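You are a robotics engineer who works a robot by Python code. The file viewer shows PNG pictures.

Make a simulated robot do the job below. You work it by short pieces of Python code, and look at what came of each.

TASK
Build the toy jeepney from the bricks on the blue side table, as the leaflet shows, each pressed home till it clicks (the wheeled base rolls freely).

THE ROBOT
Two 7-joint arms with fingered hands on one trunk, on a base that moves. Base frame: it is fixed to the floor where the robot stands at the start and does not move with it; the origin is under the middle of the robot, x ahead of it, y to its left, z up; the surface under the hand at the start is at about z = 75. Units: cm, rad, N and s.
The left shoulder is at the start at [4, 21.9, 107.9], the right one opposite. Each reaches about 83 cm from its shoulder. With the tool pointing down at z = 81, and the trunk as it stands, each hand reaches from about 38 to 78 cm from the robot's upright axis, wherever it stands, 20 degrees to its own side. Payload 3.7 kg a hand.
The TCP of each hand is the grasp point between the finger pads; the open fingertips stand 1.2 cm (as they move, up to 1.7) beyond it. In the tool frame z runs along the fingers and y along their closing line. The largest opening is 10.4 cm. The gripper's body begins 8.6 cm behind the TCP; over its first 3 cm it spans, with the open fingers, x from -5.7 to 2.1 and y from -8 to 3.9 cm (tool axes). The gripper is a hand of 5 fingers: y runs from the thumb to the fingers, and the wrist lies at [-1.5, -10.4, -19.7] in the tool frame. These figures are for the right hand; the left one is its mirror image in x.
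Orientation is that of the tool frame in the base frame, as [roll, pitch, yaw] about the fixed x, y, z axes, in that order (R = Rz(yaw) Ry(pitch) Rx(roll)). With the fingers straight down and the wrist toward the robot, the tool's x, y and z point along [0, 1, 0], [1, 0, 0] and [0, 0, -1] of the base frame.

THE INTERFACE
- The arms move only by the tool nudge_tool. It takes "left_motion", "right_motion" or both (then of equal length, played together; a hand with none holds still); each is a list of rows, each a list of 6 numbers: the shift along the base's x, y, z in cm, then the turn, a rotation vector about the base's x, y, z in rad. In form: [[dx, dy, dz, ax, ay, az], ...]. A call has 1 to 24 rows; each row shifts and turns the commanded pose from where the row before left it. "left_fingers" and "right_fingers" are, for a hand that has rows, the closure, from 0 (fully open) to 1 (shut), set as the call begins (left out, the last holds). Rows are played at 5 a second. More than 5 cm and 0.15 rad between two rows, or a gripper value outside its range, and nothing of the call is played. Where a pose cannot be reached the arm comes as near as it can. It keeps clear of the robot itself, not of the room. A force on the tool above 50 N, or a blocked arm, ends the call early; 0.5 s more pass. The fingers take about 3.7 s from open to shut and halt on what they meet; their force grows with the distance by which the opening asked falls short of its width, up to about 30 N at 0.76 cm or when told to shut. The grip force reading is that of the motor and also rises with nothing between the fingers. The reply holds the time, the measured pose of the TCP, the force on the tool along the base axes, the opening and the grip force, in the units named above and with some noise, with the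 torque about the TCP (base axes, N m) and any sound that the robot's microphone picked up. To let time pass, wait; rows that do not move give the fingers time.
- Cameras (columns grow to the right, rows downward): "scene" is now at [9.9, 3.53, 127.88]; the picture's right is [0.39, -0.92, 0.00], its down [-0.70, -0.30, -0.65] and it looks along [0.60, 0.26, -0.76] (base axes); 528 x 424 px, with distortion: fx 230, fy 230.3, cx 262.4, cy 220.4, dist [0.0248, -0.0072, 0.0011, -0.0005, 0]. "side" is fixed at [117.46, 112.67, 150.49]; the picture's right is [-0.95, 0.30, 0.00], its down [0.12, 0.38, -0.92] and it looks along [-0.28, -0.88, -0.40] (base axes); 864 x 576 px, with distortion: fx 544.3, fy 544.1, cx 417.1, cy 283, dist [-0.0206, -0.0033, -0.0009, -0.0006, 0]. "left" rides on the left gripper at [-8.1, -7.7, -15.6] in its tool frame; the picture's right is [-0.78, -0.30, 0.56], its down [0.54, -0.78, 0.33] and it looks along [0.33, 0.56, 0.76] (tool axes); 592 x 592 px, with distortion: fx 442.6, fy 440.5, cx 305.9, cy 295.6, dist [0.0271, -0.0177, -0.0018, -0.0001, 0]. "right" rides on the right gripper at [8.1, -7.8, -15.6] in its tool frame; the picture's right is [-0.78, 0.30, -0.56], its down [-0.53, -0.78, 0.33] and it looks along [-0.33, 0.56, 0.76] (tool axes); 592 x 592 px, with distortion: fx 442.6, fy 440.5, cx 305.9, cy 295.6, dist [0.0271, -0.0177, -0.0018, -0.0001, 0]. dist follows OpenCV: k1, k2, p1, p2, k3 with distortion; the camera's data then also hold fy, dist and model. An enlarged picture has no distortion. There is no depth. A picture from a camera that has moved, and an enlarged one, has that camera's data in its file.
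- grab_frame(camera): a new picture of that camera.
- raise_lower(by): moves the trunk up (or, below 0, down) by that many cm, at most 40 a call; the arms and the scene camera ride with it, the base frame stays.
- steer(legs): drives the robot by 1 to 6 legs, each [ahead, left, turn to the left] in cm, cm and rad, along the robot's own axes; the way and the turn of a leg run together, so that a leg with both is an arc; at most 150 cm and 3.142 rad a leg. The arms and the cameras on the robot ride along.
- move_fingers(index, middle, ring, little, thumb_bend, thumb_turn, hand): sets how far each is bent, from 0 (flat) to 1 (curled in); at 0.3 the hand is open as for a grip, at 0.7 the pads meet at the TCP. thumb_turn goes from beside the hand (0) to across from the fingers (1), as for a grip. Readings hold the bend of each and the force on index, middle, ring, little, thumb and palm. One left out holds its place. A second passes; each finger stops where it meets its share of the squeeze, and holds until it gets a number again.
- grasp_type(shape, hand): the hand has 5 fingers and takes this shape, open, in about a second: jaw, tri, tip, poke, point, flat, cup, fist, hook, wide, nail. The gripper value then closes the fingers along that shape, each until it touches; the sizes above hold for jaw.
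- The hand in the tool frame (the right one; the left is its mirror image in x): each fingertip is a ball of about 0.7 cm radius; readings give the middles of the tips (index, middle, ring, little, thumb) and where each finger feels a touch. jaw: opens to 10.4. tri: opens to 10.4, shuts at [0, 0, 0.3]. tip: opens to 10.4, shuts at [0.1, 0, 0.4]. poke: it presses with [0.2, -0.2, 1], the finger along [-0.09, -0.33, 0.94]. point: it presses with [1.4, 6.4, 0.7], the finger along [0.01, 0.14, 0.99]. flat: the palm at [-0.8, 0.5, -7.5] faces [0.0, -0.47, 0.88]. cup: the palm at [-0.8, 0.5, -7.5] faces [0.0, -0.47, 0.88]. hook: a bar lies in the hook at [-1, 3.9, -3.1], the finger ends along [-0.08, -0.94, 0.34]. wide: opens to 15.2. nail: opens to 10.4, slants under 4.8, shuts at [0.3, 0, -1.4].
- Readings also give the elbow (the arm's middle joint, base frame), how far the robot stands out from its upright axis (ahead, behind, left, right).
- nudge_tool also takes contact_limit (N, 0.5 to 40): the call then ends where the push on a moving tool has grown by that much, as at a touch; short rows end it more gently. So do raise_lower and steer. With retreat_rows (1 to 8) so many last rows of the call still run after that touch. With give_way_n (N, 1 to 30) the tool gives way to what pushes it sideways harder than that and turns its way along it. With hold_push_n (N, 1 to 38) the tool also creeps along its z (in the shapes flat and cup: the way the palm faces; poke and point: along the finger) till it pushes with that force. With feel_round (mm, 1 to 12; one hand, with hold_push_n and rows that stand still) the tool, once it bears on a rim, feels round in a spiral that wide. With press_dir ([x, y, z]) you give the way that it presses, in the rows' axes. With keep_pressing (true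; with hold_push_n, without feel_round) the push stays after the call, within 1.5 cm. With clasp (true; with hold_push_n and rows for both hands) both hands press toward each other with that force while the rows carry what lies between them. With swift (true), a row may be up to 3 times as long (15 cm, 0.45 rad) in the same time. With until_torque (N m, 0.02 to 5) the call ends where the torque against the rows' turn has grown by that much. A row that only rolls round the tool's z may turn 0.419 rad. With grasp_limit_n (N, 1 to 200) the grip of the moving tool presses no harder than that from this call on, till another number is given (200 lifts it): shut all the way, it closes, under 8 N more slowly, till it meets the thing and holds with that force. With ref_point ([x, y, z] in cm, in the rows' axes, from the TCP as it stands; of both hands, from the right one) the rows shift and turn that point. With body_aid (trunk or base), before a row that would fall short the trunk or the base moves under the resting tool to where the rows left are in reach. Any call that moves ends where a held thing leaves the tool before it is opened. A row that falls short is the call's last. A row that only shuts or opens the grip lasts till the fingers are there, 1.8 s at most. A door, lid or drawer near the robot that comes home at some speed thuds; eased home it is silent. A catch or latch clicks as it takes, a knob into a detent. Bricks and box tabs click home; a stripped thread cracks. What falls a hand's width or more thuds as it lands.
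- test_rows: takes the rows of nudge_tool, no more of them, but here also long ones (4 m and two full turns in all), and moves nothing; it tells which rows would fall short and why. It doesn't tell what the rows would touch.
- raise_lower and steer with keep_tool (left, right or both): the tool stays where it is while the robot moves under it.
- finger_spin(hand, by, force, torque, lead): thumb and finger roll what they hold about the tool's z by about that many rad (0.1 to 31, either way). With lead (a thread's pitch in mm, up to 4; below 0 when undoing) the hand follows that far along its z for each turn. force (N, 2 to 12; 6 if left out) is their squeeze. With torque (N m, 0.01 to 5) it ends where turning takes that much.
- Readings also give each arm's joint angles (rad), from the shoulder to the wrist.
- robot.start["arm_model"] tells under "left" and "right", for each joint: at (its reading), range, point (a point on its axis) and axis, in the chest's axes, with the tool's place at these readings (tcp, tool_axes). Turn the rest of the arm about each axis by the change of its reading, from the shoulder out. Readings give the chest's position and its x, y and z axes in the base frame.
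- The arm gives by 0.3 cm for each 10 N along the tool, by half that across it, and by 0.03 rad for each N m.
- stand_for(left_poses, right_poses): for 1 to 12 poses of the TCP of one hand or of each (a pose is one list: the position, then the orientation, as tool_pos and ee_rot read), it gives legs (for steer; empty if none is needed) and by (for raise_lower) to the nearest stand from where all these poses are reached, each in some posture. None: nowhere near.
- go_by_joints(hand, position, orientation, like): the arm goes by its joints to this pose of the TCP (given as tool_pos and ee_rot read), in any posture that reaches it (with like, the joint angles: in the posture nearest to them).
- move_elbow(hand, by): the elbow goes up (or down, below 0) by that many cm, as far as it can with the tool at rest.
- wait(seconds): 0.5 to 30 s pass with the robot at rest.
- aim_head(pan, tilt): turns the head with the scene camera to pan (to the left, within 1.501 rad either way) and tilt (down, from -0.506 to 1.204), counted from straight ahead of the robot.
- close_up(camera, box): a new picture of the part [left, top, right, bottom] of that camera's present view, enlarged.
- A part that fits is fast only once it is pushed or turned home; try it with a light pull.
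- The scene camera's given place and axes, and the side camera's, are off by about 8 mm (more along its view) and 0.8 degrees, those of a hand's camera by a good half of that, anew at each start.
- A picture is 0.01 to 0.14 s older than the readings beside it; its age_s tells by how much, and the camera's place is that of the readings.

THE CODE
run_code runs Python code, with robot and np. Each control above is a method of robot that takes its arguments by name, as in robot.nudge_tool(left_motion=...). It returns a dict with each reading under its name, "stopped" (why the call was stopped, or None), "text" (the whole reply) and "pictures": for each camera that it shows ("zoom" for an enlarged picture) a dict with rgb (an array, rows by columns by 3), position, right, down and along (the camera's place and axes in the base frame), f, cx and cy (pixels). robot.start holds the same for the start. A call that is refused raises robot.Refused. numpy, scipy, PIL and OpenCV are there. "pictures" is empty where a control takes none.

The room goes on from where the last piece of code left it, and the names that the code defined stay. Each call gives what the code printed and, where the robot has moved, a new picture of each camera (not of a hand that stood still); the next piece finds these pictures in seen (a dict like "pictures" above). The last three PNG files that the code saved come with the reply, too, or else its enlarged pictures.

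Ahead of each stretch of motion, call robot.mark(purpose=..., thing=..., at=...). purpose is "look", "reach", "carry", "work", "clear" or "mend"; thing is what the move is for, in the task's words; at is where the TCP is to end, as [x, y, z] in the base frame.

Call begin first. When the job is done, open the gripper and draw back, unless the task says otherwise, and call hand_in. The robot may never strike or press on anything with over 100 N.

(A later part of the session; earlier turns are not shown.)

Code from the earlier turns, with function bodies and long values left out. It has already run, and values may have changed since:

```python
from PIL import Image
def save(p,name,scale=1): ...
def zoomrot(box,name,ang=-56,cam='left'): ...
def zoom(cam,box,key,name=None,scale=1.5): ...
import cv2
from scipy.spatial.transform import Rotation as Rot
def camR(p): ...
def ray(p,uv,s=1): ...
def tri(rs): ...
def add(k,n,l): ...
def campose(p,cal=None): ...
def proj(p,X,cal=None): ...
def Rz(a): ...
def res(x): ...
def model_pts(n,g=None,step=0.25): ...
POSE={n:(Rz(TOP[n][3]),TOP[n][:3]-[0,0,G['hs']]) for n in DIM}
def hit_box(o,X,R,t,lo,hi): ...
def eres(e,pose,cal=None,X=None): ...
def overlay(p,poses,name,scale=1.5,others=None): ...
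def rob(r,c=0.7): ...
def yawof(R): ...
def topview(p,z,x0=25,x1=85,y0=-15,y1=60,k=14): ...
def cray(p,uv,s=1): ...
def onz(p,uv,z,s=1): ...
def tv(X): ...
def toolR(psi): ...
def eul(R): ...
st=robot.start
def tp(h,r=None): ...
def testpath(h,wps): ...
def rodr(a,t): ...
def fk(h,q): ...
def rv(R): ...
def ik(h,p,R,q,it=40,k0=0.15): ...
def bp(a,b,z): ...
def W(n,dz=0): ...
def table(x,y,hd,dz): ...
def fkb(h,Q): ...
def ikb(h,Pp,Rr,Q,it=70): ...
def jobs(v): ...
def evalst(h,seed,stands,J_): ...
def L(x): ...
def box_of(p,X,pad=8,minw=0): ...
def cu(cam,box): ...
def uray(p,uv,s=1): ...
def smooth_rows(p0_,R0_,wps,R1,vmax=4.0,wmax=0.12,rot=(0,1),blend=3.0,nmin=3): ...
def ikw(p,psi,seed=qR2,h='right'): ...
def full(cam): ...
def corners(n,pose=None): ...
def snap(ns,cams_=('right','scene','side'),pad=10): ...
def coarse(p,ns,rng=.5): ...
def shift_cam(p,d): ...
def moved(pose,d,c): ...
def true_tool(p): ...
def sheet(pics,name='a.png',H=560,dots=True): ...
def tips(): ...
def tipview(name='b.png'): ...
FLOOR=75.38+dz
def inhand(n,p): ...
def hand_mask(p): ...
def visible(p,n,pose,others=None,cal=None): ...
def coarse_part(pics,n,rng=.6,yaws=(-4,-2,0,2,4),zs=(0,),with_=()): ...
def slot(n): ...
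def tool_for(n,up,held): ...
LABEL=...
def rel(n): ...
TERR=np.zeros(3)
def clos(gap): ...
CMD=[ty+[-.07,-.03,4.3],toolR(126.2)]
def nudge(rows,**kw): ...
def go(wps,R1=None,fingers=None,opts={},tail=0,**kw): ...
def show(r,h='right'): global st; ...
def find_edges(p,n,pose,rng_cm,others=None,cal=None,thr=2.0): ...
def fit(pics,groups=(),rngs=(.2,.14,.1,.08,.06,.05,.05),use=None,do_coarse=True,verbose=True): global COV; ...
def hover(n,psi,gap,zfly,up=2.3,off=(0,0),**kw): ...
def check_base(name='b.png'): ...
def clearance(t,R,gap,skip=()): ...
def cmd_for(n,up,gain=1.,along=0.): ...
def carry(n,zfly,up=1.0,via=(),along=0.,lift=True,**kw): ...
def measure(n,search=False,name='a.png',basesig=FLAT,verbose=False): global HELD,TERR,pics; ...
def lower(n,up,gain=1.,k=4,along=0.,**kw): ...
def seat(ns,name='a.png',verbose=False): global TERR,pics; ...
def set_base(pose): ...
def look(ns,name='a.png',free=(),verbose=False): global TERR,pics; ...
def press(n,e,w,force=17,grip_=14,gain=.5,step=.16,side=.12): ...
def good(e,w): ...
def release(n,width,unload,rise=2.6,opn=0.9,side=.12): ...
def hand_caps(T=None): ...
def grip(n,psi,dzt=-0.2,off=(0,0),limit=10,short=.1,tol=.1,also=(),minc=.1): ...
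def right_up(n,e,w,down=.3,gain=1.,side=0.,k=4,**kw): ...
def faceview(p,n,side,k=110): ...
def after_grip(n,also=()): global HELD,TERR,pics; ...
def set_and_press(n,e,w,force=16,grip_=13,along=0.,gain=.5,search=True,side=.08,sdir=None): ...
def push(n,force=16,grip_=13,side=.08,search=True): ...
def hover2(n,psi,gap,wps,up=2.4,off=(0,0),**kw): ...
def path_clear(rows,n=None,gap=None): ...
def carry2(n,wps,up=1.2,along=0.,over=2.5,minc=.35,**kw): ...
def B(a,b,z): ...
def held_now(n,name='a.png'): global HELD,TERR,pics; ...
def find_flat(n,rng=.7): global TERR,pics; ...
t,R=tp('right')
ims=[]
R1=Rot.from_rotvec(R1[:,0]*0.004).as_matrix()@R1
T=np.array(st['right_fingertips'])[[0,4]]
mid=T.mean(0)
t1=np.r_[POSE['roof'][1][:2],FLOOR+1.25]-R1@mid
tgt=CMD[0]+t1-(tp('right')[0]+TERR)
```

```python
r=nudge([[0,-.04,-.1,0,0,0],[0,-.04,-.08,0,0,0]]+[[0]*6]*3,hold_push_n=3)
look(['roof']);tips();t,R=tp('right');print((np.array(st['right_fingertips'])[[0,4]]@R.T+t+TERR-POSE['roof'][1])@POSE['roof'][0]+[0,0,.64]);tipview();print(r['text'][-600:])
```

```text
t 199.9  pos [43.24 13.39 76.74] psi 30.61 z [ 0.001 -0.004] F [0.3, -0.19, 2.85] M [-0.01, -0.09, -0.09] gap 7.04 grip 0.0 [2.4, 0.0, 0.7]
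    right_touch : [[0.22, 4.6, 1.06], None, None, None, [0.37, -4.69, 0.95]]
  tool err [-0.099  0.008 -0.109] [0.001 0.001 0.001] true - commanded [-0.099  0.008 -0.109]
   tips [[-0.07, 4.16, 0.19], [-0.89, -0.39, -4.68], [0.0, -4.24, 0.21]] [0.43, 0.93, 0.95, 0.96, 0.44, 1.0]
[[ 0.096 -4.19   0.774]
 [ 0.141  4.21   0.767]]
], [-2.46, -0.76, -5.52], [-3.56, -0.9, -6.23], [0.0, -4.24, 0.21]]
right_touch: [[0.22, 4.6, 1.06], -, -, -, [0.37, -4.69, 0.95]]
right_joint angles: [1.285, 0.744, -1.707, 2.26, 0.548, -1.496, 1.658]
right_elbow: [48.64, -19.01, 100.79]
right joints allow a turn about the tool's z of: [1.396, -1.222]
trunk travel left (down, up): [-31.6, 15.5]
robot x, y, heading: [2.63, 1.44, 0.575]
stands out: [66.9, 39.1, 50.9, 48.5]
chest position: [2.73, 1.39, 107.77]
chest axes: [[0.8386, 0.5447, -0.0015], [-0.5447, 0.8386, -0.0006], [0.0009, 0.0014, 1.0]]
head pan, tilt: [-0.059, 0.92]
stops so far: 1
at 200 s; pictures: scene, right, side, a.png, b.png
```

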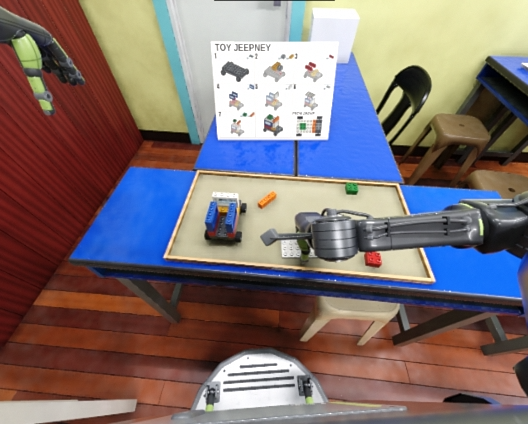

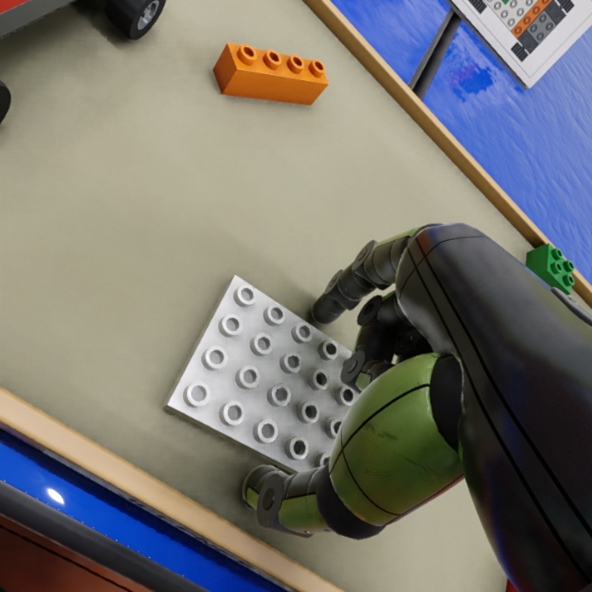

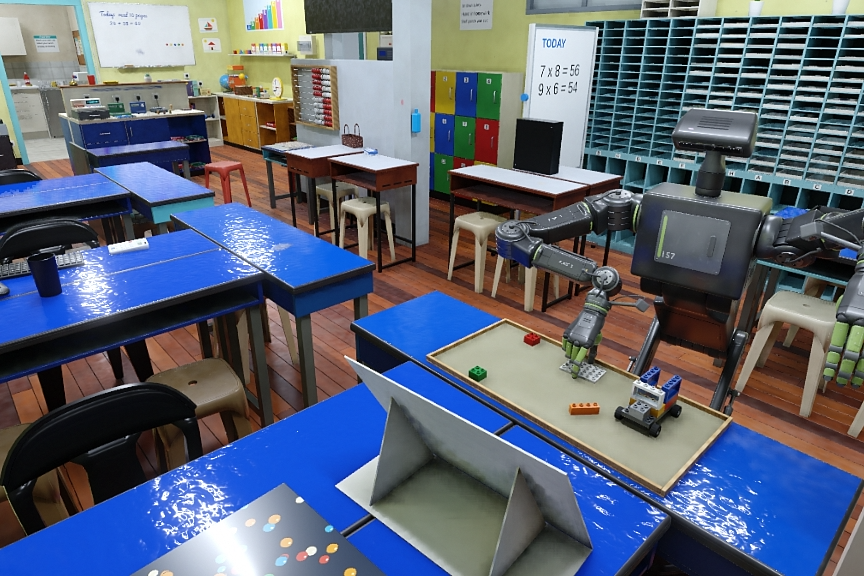

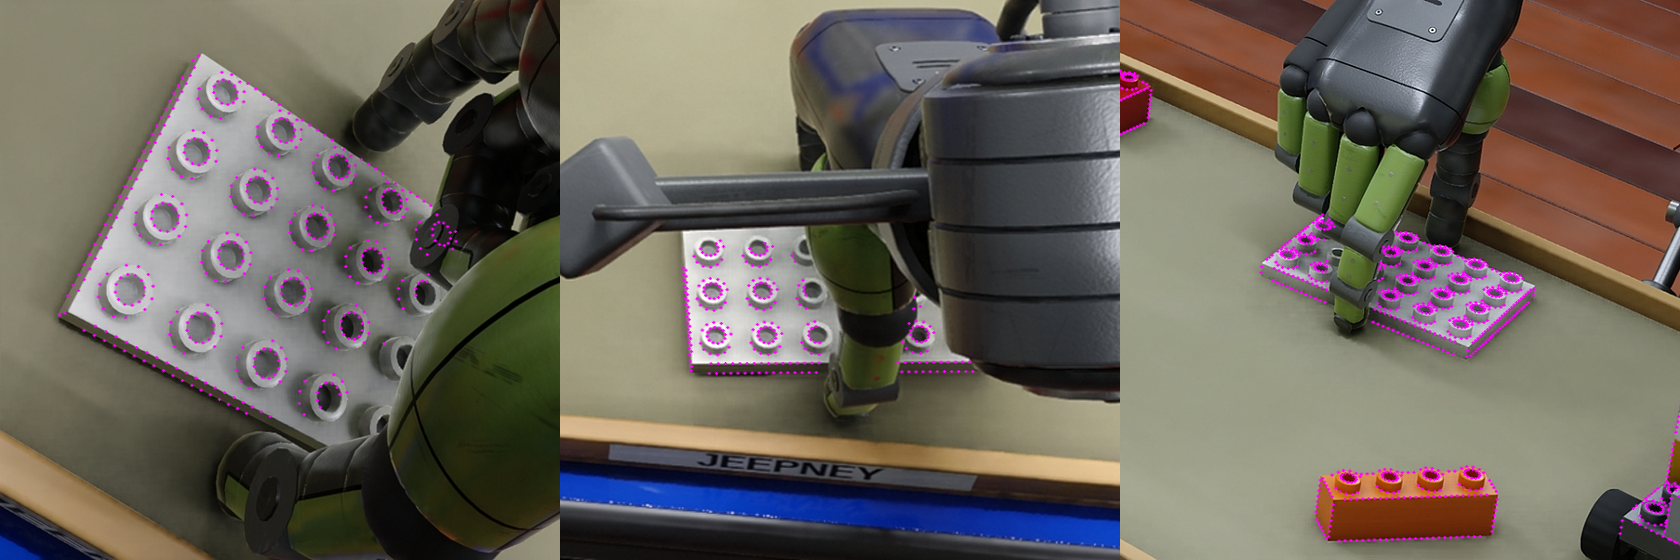

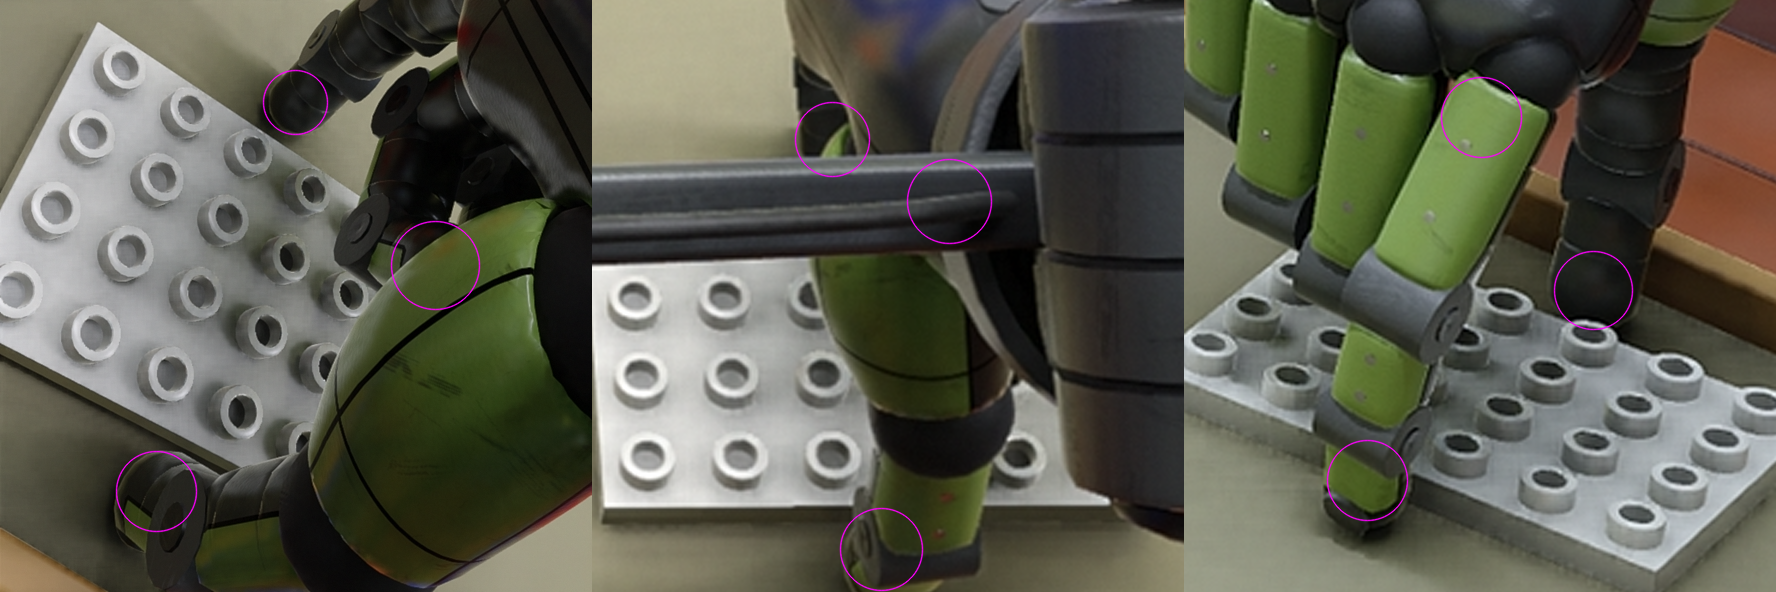

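```python
def rp(n='roof'):
    t,R=tp('right');Rb_,tb_=POSE[n];print('  tips in plate',(np.array(st['right_fingertips'])[[0,4]]@R.T+t+TERR-tb_)@Rb_+[0,0,.64],'plate',tb_,rv(Rb_@Rz(-np.radians(yawof(Rb_)))),yawof(Rb_))
r=nudge([[0]*6]*6,hold_push_n=3,right_fingers=1.0,grasp_limit_n=4)
tips();find_flat('roof',.3);rp();tipview()
```

```text
t 204.2  pos [43.38 13.28 76.05] psi 30.61 z [ 0.002 -0.001] F [0.21, -0.28, 1.44] M [0.05, 0.04, 0.0] gap 0.02 grip 4.0 [0.0, 0.1, 0.1]
   tips [[0.49, 0.33, -1.45], [-0.85, -0.31, -5.37], [0.33, -0.79, -1.5]] [0.77, 0.98, 0.99, 1.0, 0.5, 1.0]
  coarse roof (0, array([0., 0., 0.]))
  roof [43.193 13.25  76.301] 120.44526813722715 tool err [ 0.028 -0.241 -0.117]
  tips in plate [[ 0.203 -0.406  1.722]
 [ 0.04   0.713  1.771]] plate [43.193 13.25  76.301] [-0.  0. -0.] 120.44526813722715
at 204 s; pictures: scene, right, side, a.png, b.png
```

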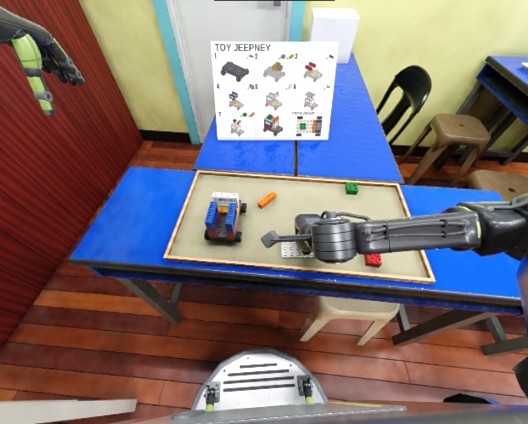

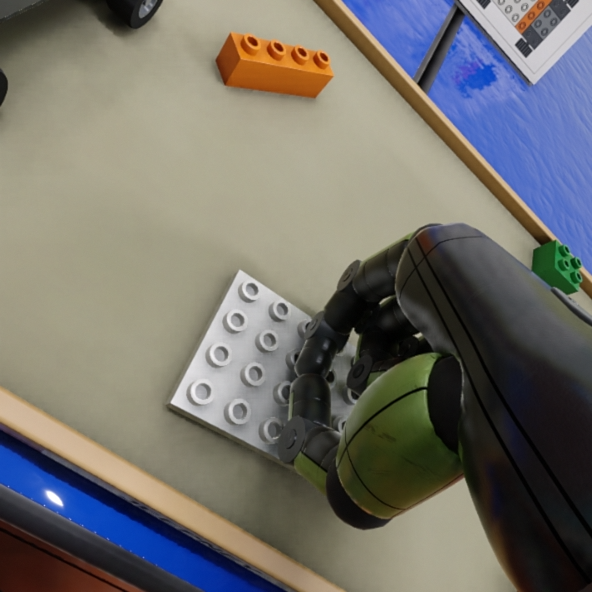

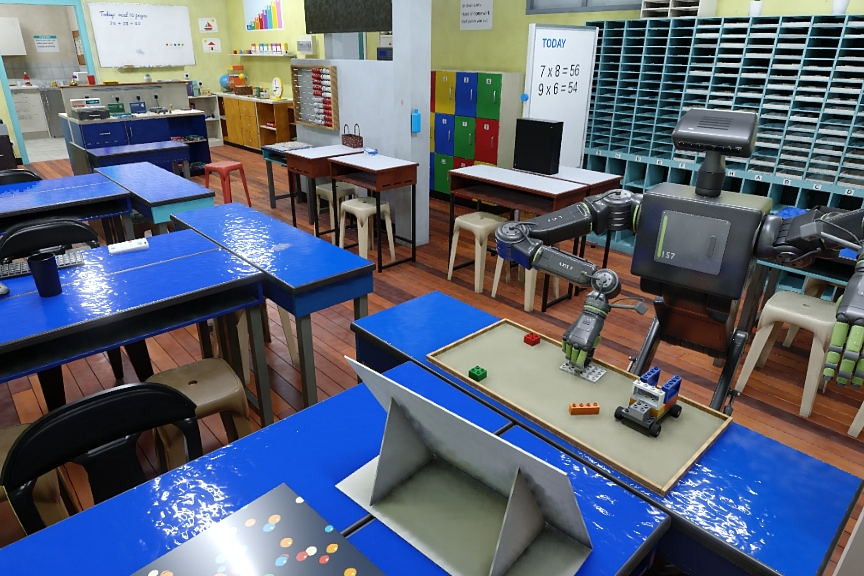

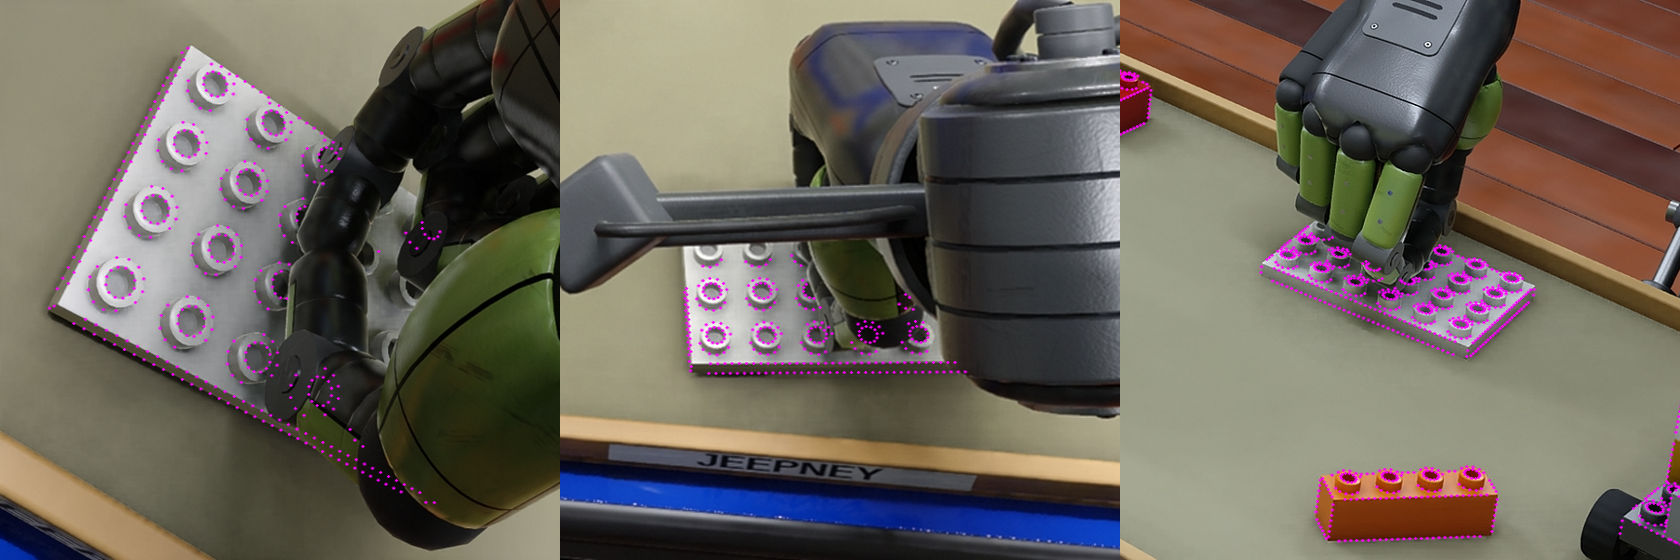

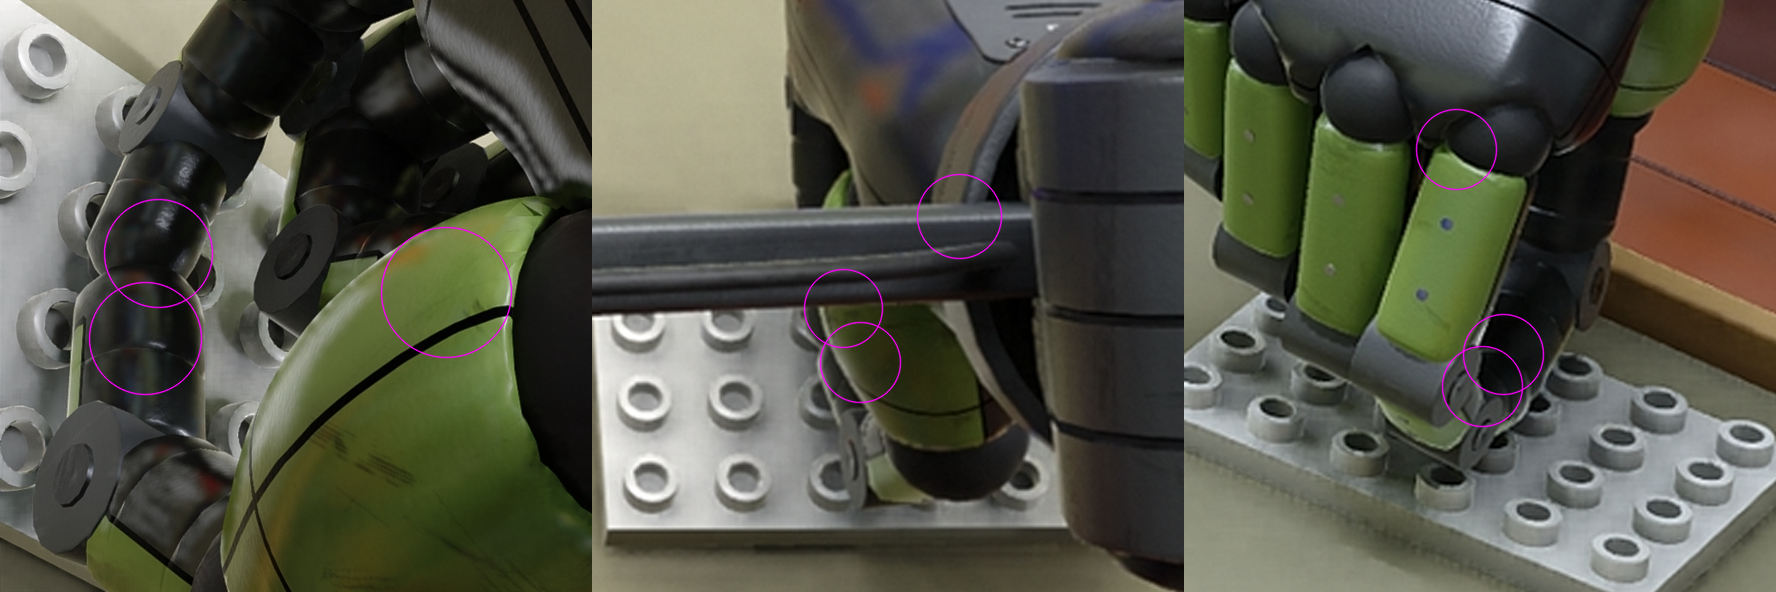

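```python
def zoomat(c,X,half=2.,pad=60,g=.5,size=700):
    f=full(c);u=proj(f,X[None])[0];p=cu(c,[int(u[0]-pad),int(u[1]-pad),int(u[0]+pad),int(min(u[1]+pad,591))])
    im=(255*(np.asarray(p['rgb'],np.uint8)/255.)**g).astype(np.uint8)
    o,Rc=campose(p);uu=proj(p,X[None])[0];s=p['f']/((X-o)@Rc[:,2]);k=size/2/(half*s)
    return cv2.warpAffine(im,np.array([[k,0,size/2-uu[0]*k],[0,k,size/2-uu[1]*k]]),(size,size),flags=cv2.INTER_CUBIC)
t,R=tp('right');T=np.array(st['right_fingertips'])[[0,4]]@R.T+t+TERR
tl,Rl=tp('left');TL=np.array(st['left_fingertips'])@Rl.T+tl
a=[zoomat('right',T.mean(0),2.5,70),zoomat('side',T.mean(0),4,40)]
p=cu('scene',[10,50,100,125]);q=cu('side',[790,340,864,400])
b=[cv2.resize((255*(np.asarray(x['rgb'],np.uint8)/255.)**.6).astype(np.uint8),(700,560),interpolation=cv2.INTER_CUBIC) for x in (p,q)]
Image.fromarray(np.concatenate([np.concatenate(a,1),np.concatenate(b,1)],0)).save('a.png')
```

```text
at 204 s; pictures: a.png
```

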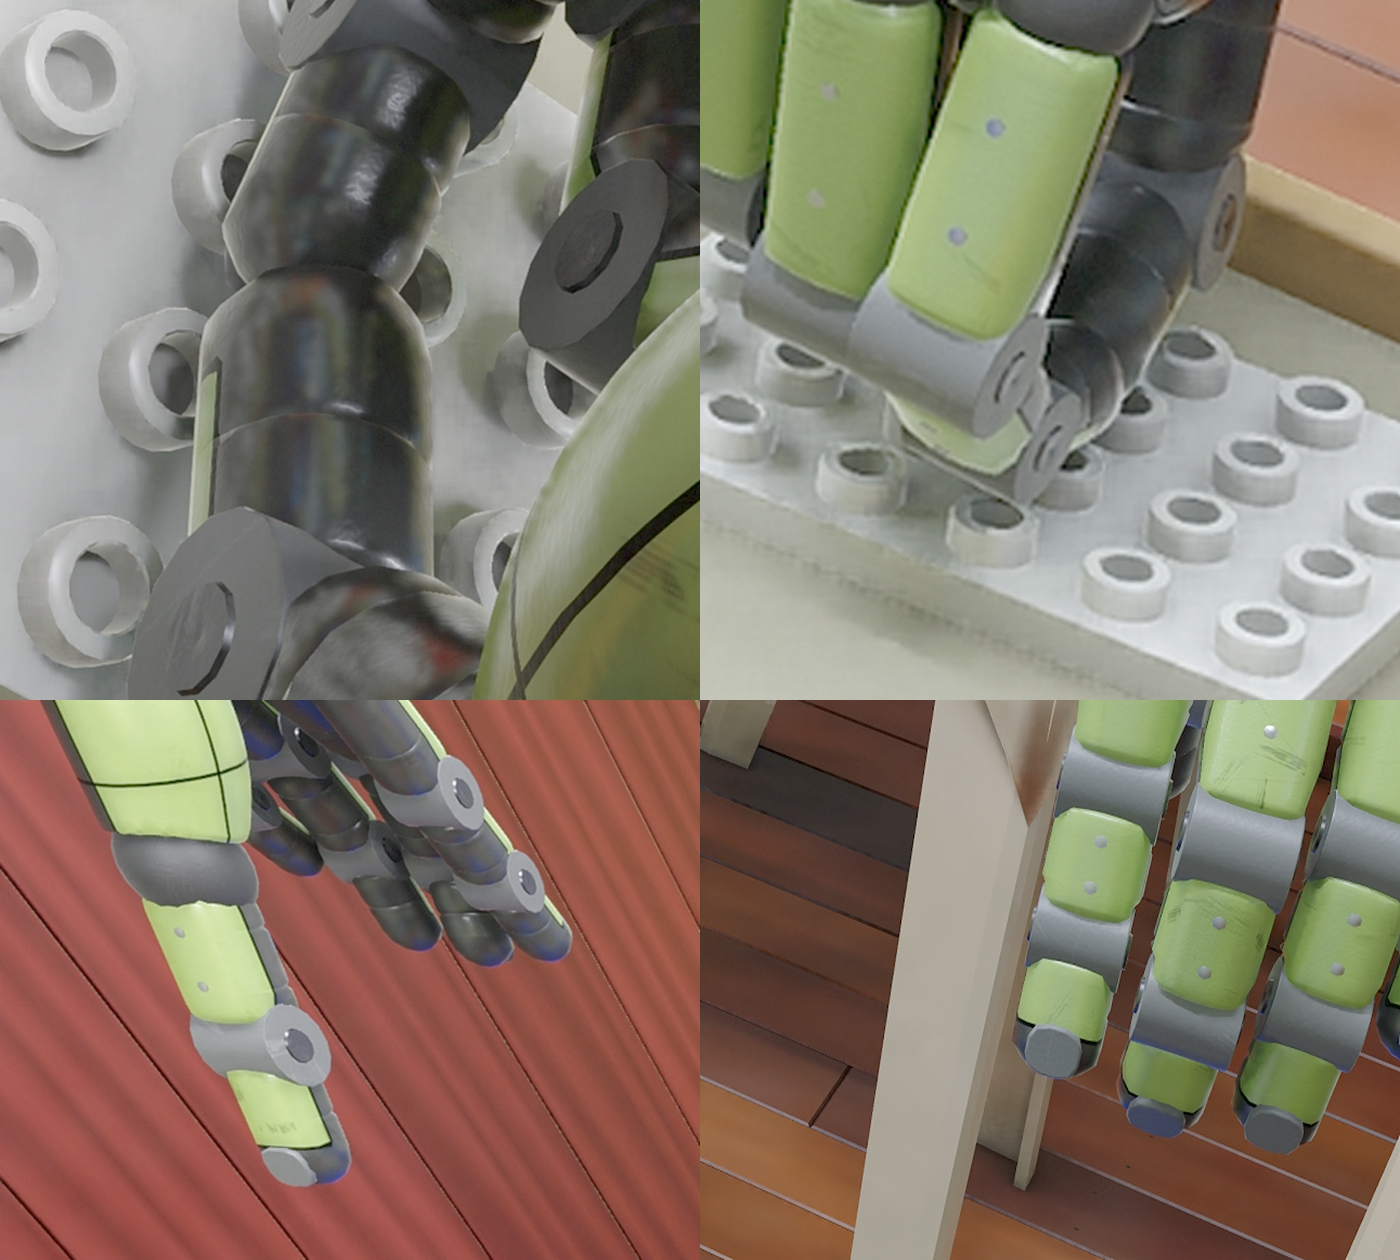

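```python
R1=toolR(120.44);t1=np.r_[POSE['roof'][1][:2],78.9]
robot.mark(purpose='mend',thing=LABEL['roof'],at=L(np.r_[t1[:2],76.7]))
r=go([t1],R1,vmax=.6,wmax=.145,rot=(.15,1))
r=robot.grasp_type(shape='tri',hand='right');show(r);tips()
look(['roof']);tipview()
t,R=tp('right');Rb_,tb_=POSE['roof'];print((np.array(st['right_fingertips'])[[0,1,4]]@R.T+t+TERR-tb_)@Rb_+[0,0,.64])
```

```text
t 207.8  pos [43.15 13.25 78.66] psi 120.29 z [-0.001 -0.006] F [0.6, -0.6, 0.5] M [0.0, -0.05, -0.03] gap 0.02 grip 2.8 [0.0, 0.1, 0.0]
    measured - commanded [-0.043  0.    -0.24 ] [-0.006  0.001 -0.003]
t 208.7  pos [43.16 13.26 78.65] psi 120.34 z [ 0.001 -0.007] F [0.0, -0.3, 0.0] M [0.02, 0.01, 0.01] gap 9.44 grip 0.0 [0.0, 0.0, 0.0]
   tips [[0.66, 5.64, 0.36], [-1.04, 5.0, 0.45], [0.17, -5.69, 0.15]] [0.32, 0.37, 0.97, 0.98, 0.34, 0.98]
  tool err [ 0.048 -0.086 -0.051] [-0.001  0.     0.   ] true - commanded [ 0.015 -0.075 -0.301]
[[ 5.566  0.677  2.543]
 [ 4.922 -1.022  2.452]
 [-5.763  0.206  2.826]]
at 209 s; pictures: scene, right, side, a.png, b.png
```

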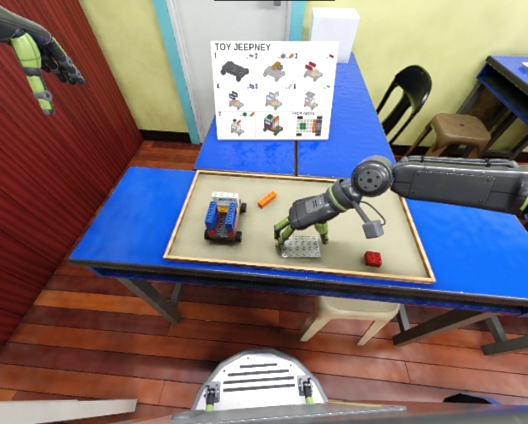

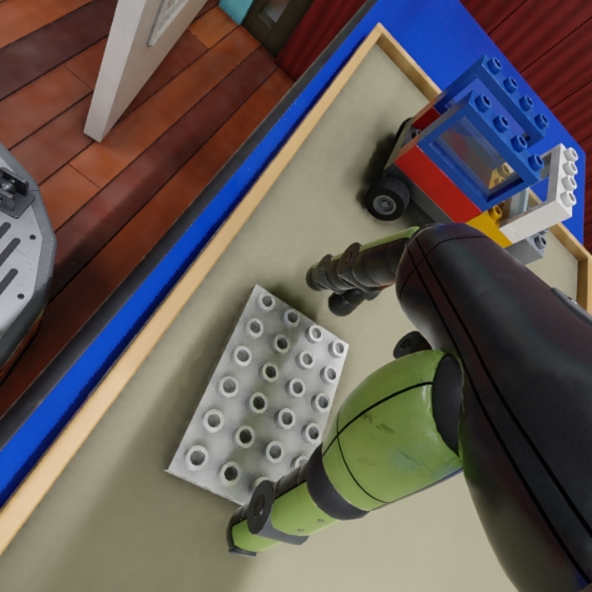

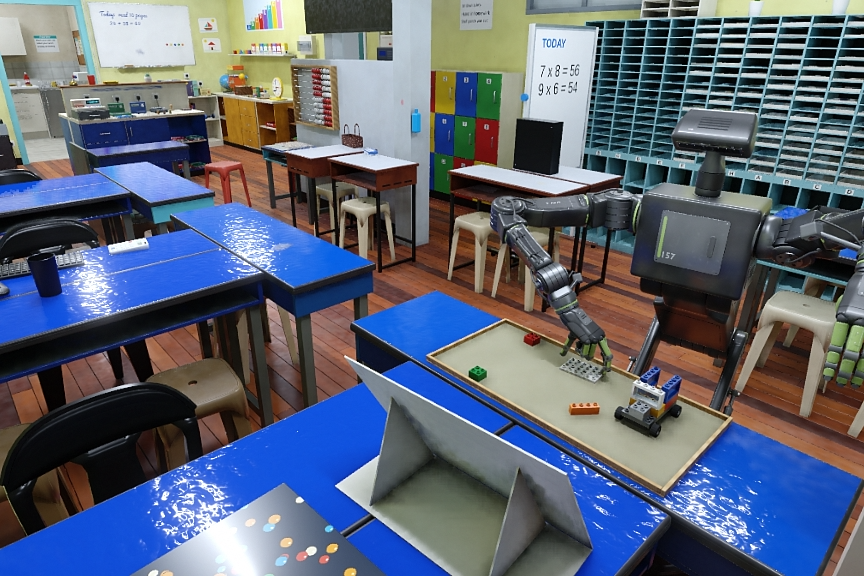

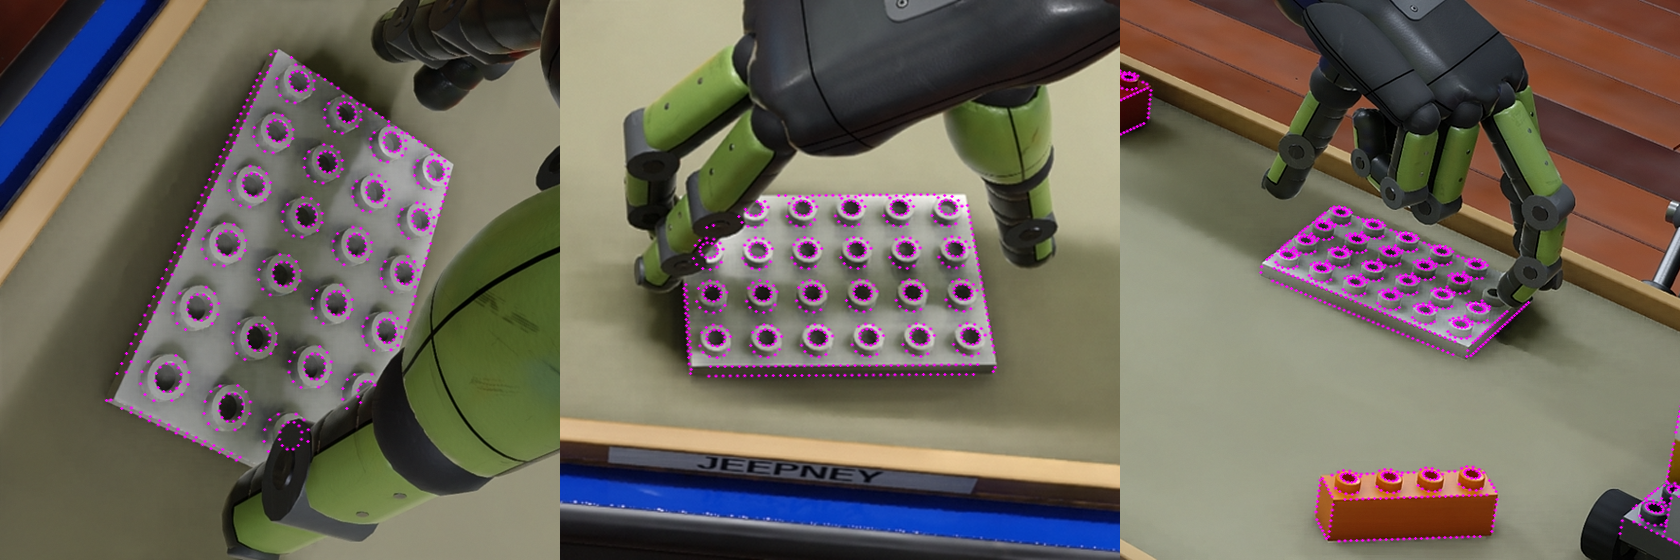

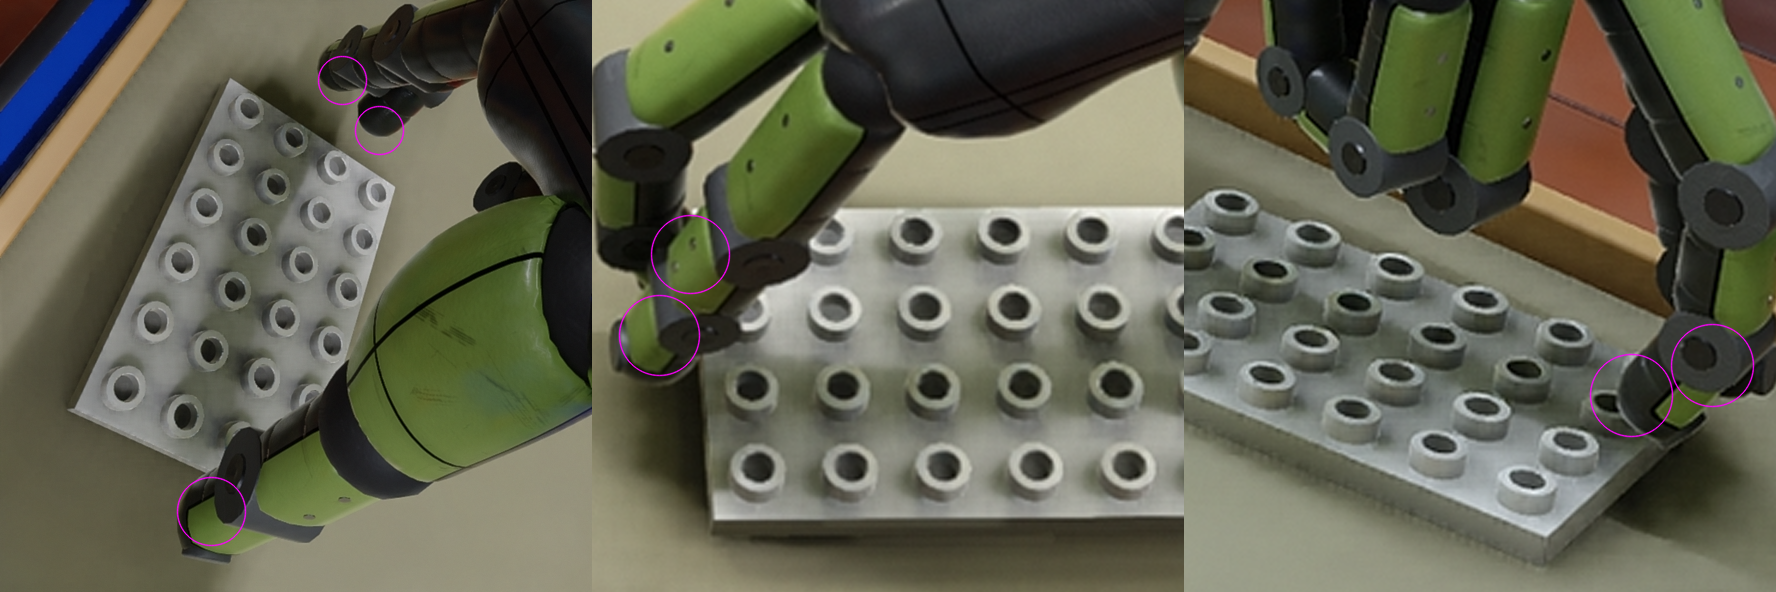

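```python
r=robot.grasp_type(shape='tip',hand='right');show(r);tips()
look(['roof']);rp();tipview()
```

```text
t 209.7  pos [43.17 13.25 78.65] psi 120.34 z [ 0.001 -0.007] F [0.9, 0.1, 1.1] M [0.01, 0.02, 0.0] gap 10.02 grip 0.0 [0.0, 0.0, 0.0]
   tips [[-0.03, 5.37, 0.44], [-0.86, -0.42, -4.2], [0.01, -5.99, 0.08]] [0.33, 0.9, 0.95, 0.96, 0.3, 0.97]
  tool err [ 0.041 -0.093 -0.061] [-0.001  0.     0.   ] true - commanded [ 0.018 -0.092 -0.311]
  tips in plate [[ 5.278 -0.007  2.453]
 [-6.079  0.052  2.888]] plate [43.193 13.25  76.301] [-0.  0. -0.] 120.44526813722715
at 210 s; pictures: scene, side, a.png, b.png
```

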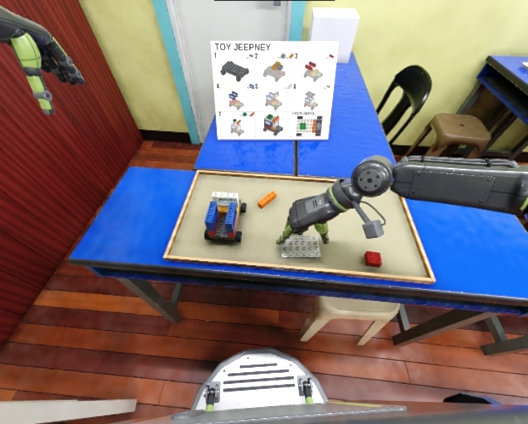

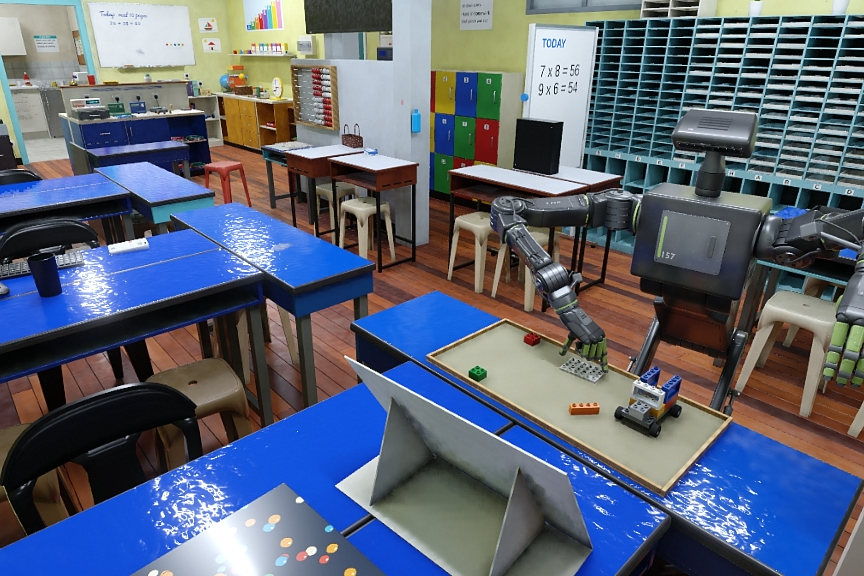

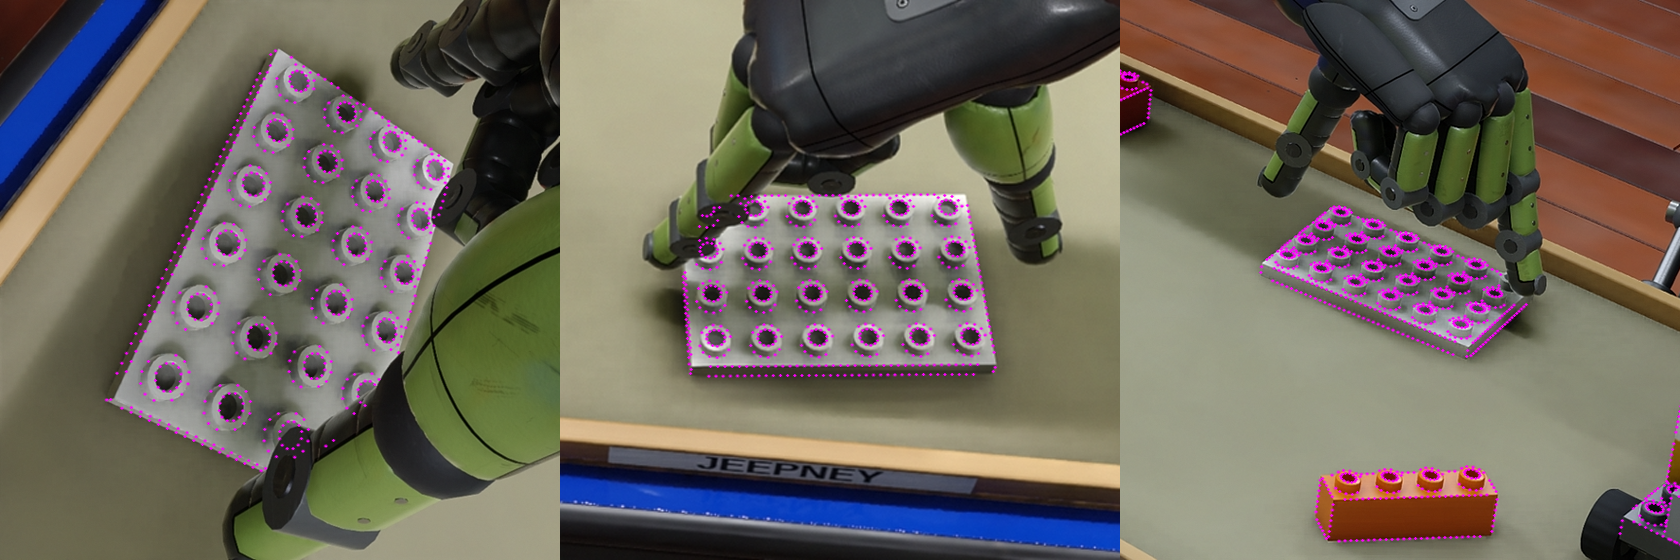

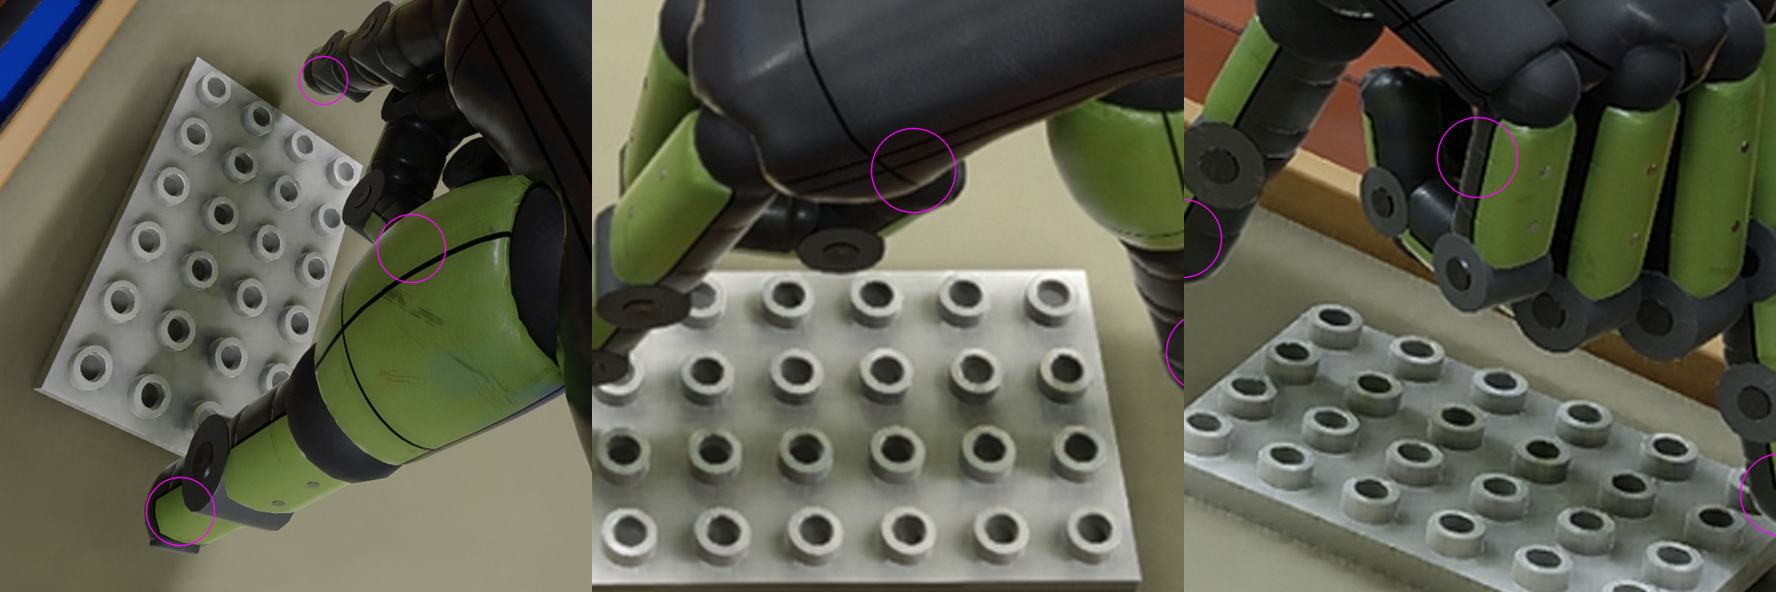

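```python
r=robot.grab_frame(camera='right');print(list(r.keys()))
if 'right_fingertips' in r: show(r);tips();rp()
```

```text
['stopped', 'text', 'taken', 'pictures']
at 210 s; pictures: none, as the robot has not moved
```

```python
R1=Rot.from_rotvec(-CMD[1][:,0]*0.0225).as_matrix()@CMD[1]
r=go([CMD[0]+CMD[1][:,1]*.18+[0,0,-1.15]],R1,vmax=.5)
tips();look(['roof']);rp()
```

```text
t 210.8  pos [43.   13.55 77.59] psi 120.46 z [-0.016  0.015] F [0.1, 0.5, -0.5] M [0.03, -0.01, 0.01] gap 10.02 grip 0.1 [0.0, 0.0, 0.1]
    measured - commanded [-0.102  0.145 -0.16 ] [-0.005  0.004  0.   ]
   tips [[-0.03, 5.37, 0.44], [-0.94, -0.27, -4.64], [0.01, -5.99, 0.08]] [0.33, 0.93, 0.95, 0.96, 0.3, 0.97]
  tool err [-0.122 -0.099 -0.038] [-0.002  0.001  0.001] true - commanded [-0.224  0.046 -0.198]
  tips in plate [[ 5.711  0.143  1.562]
 [-5.654  0.18   1.688]] plate [43.193 13.25  76.301] [-0.  0. -0.] 120.44526813722715
at 211 s; pictures: scene, right, side, a.png
```

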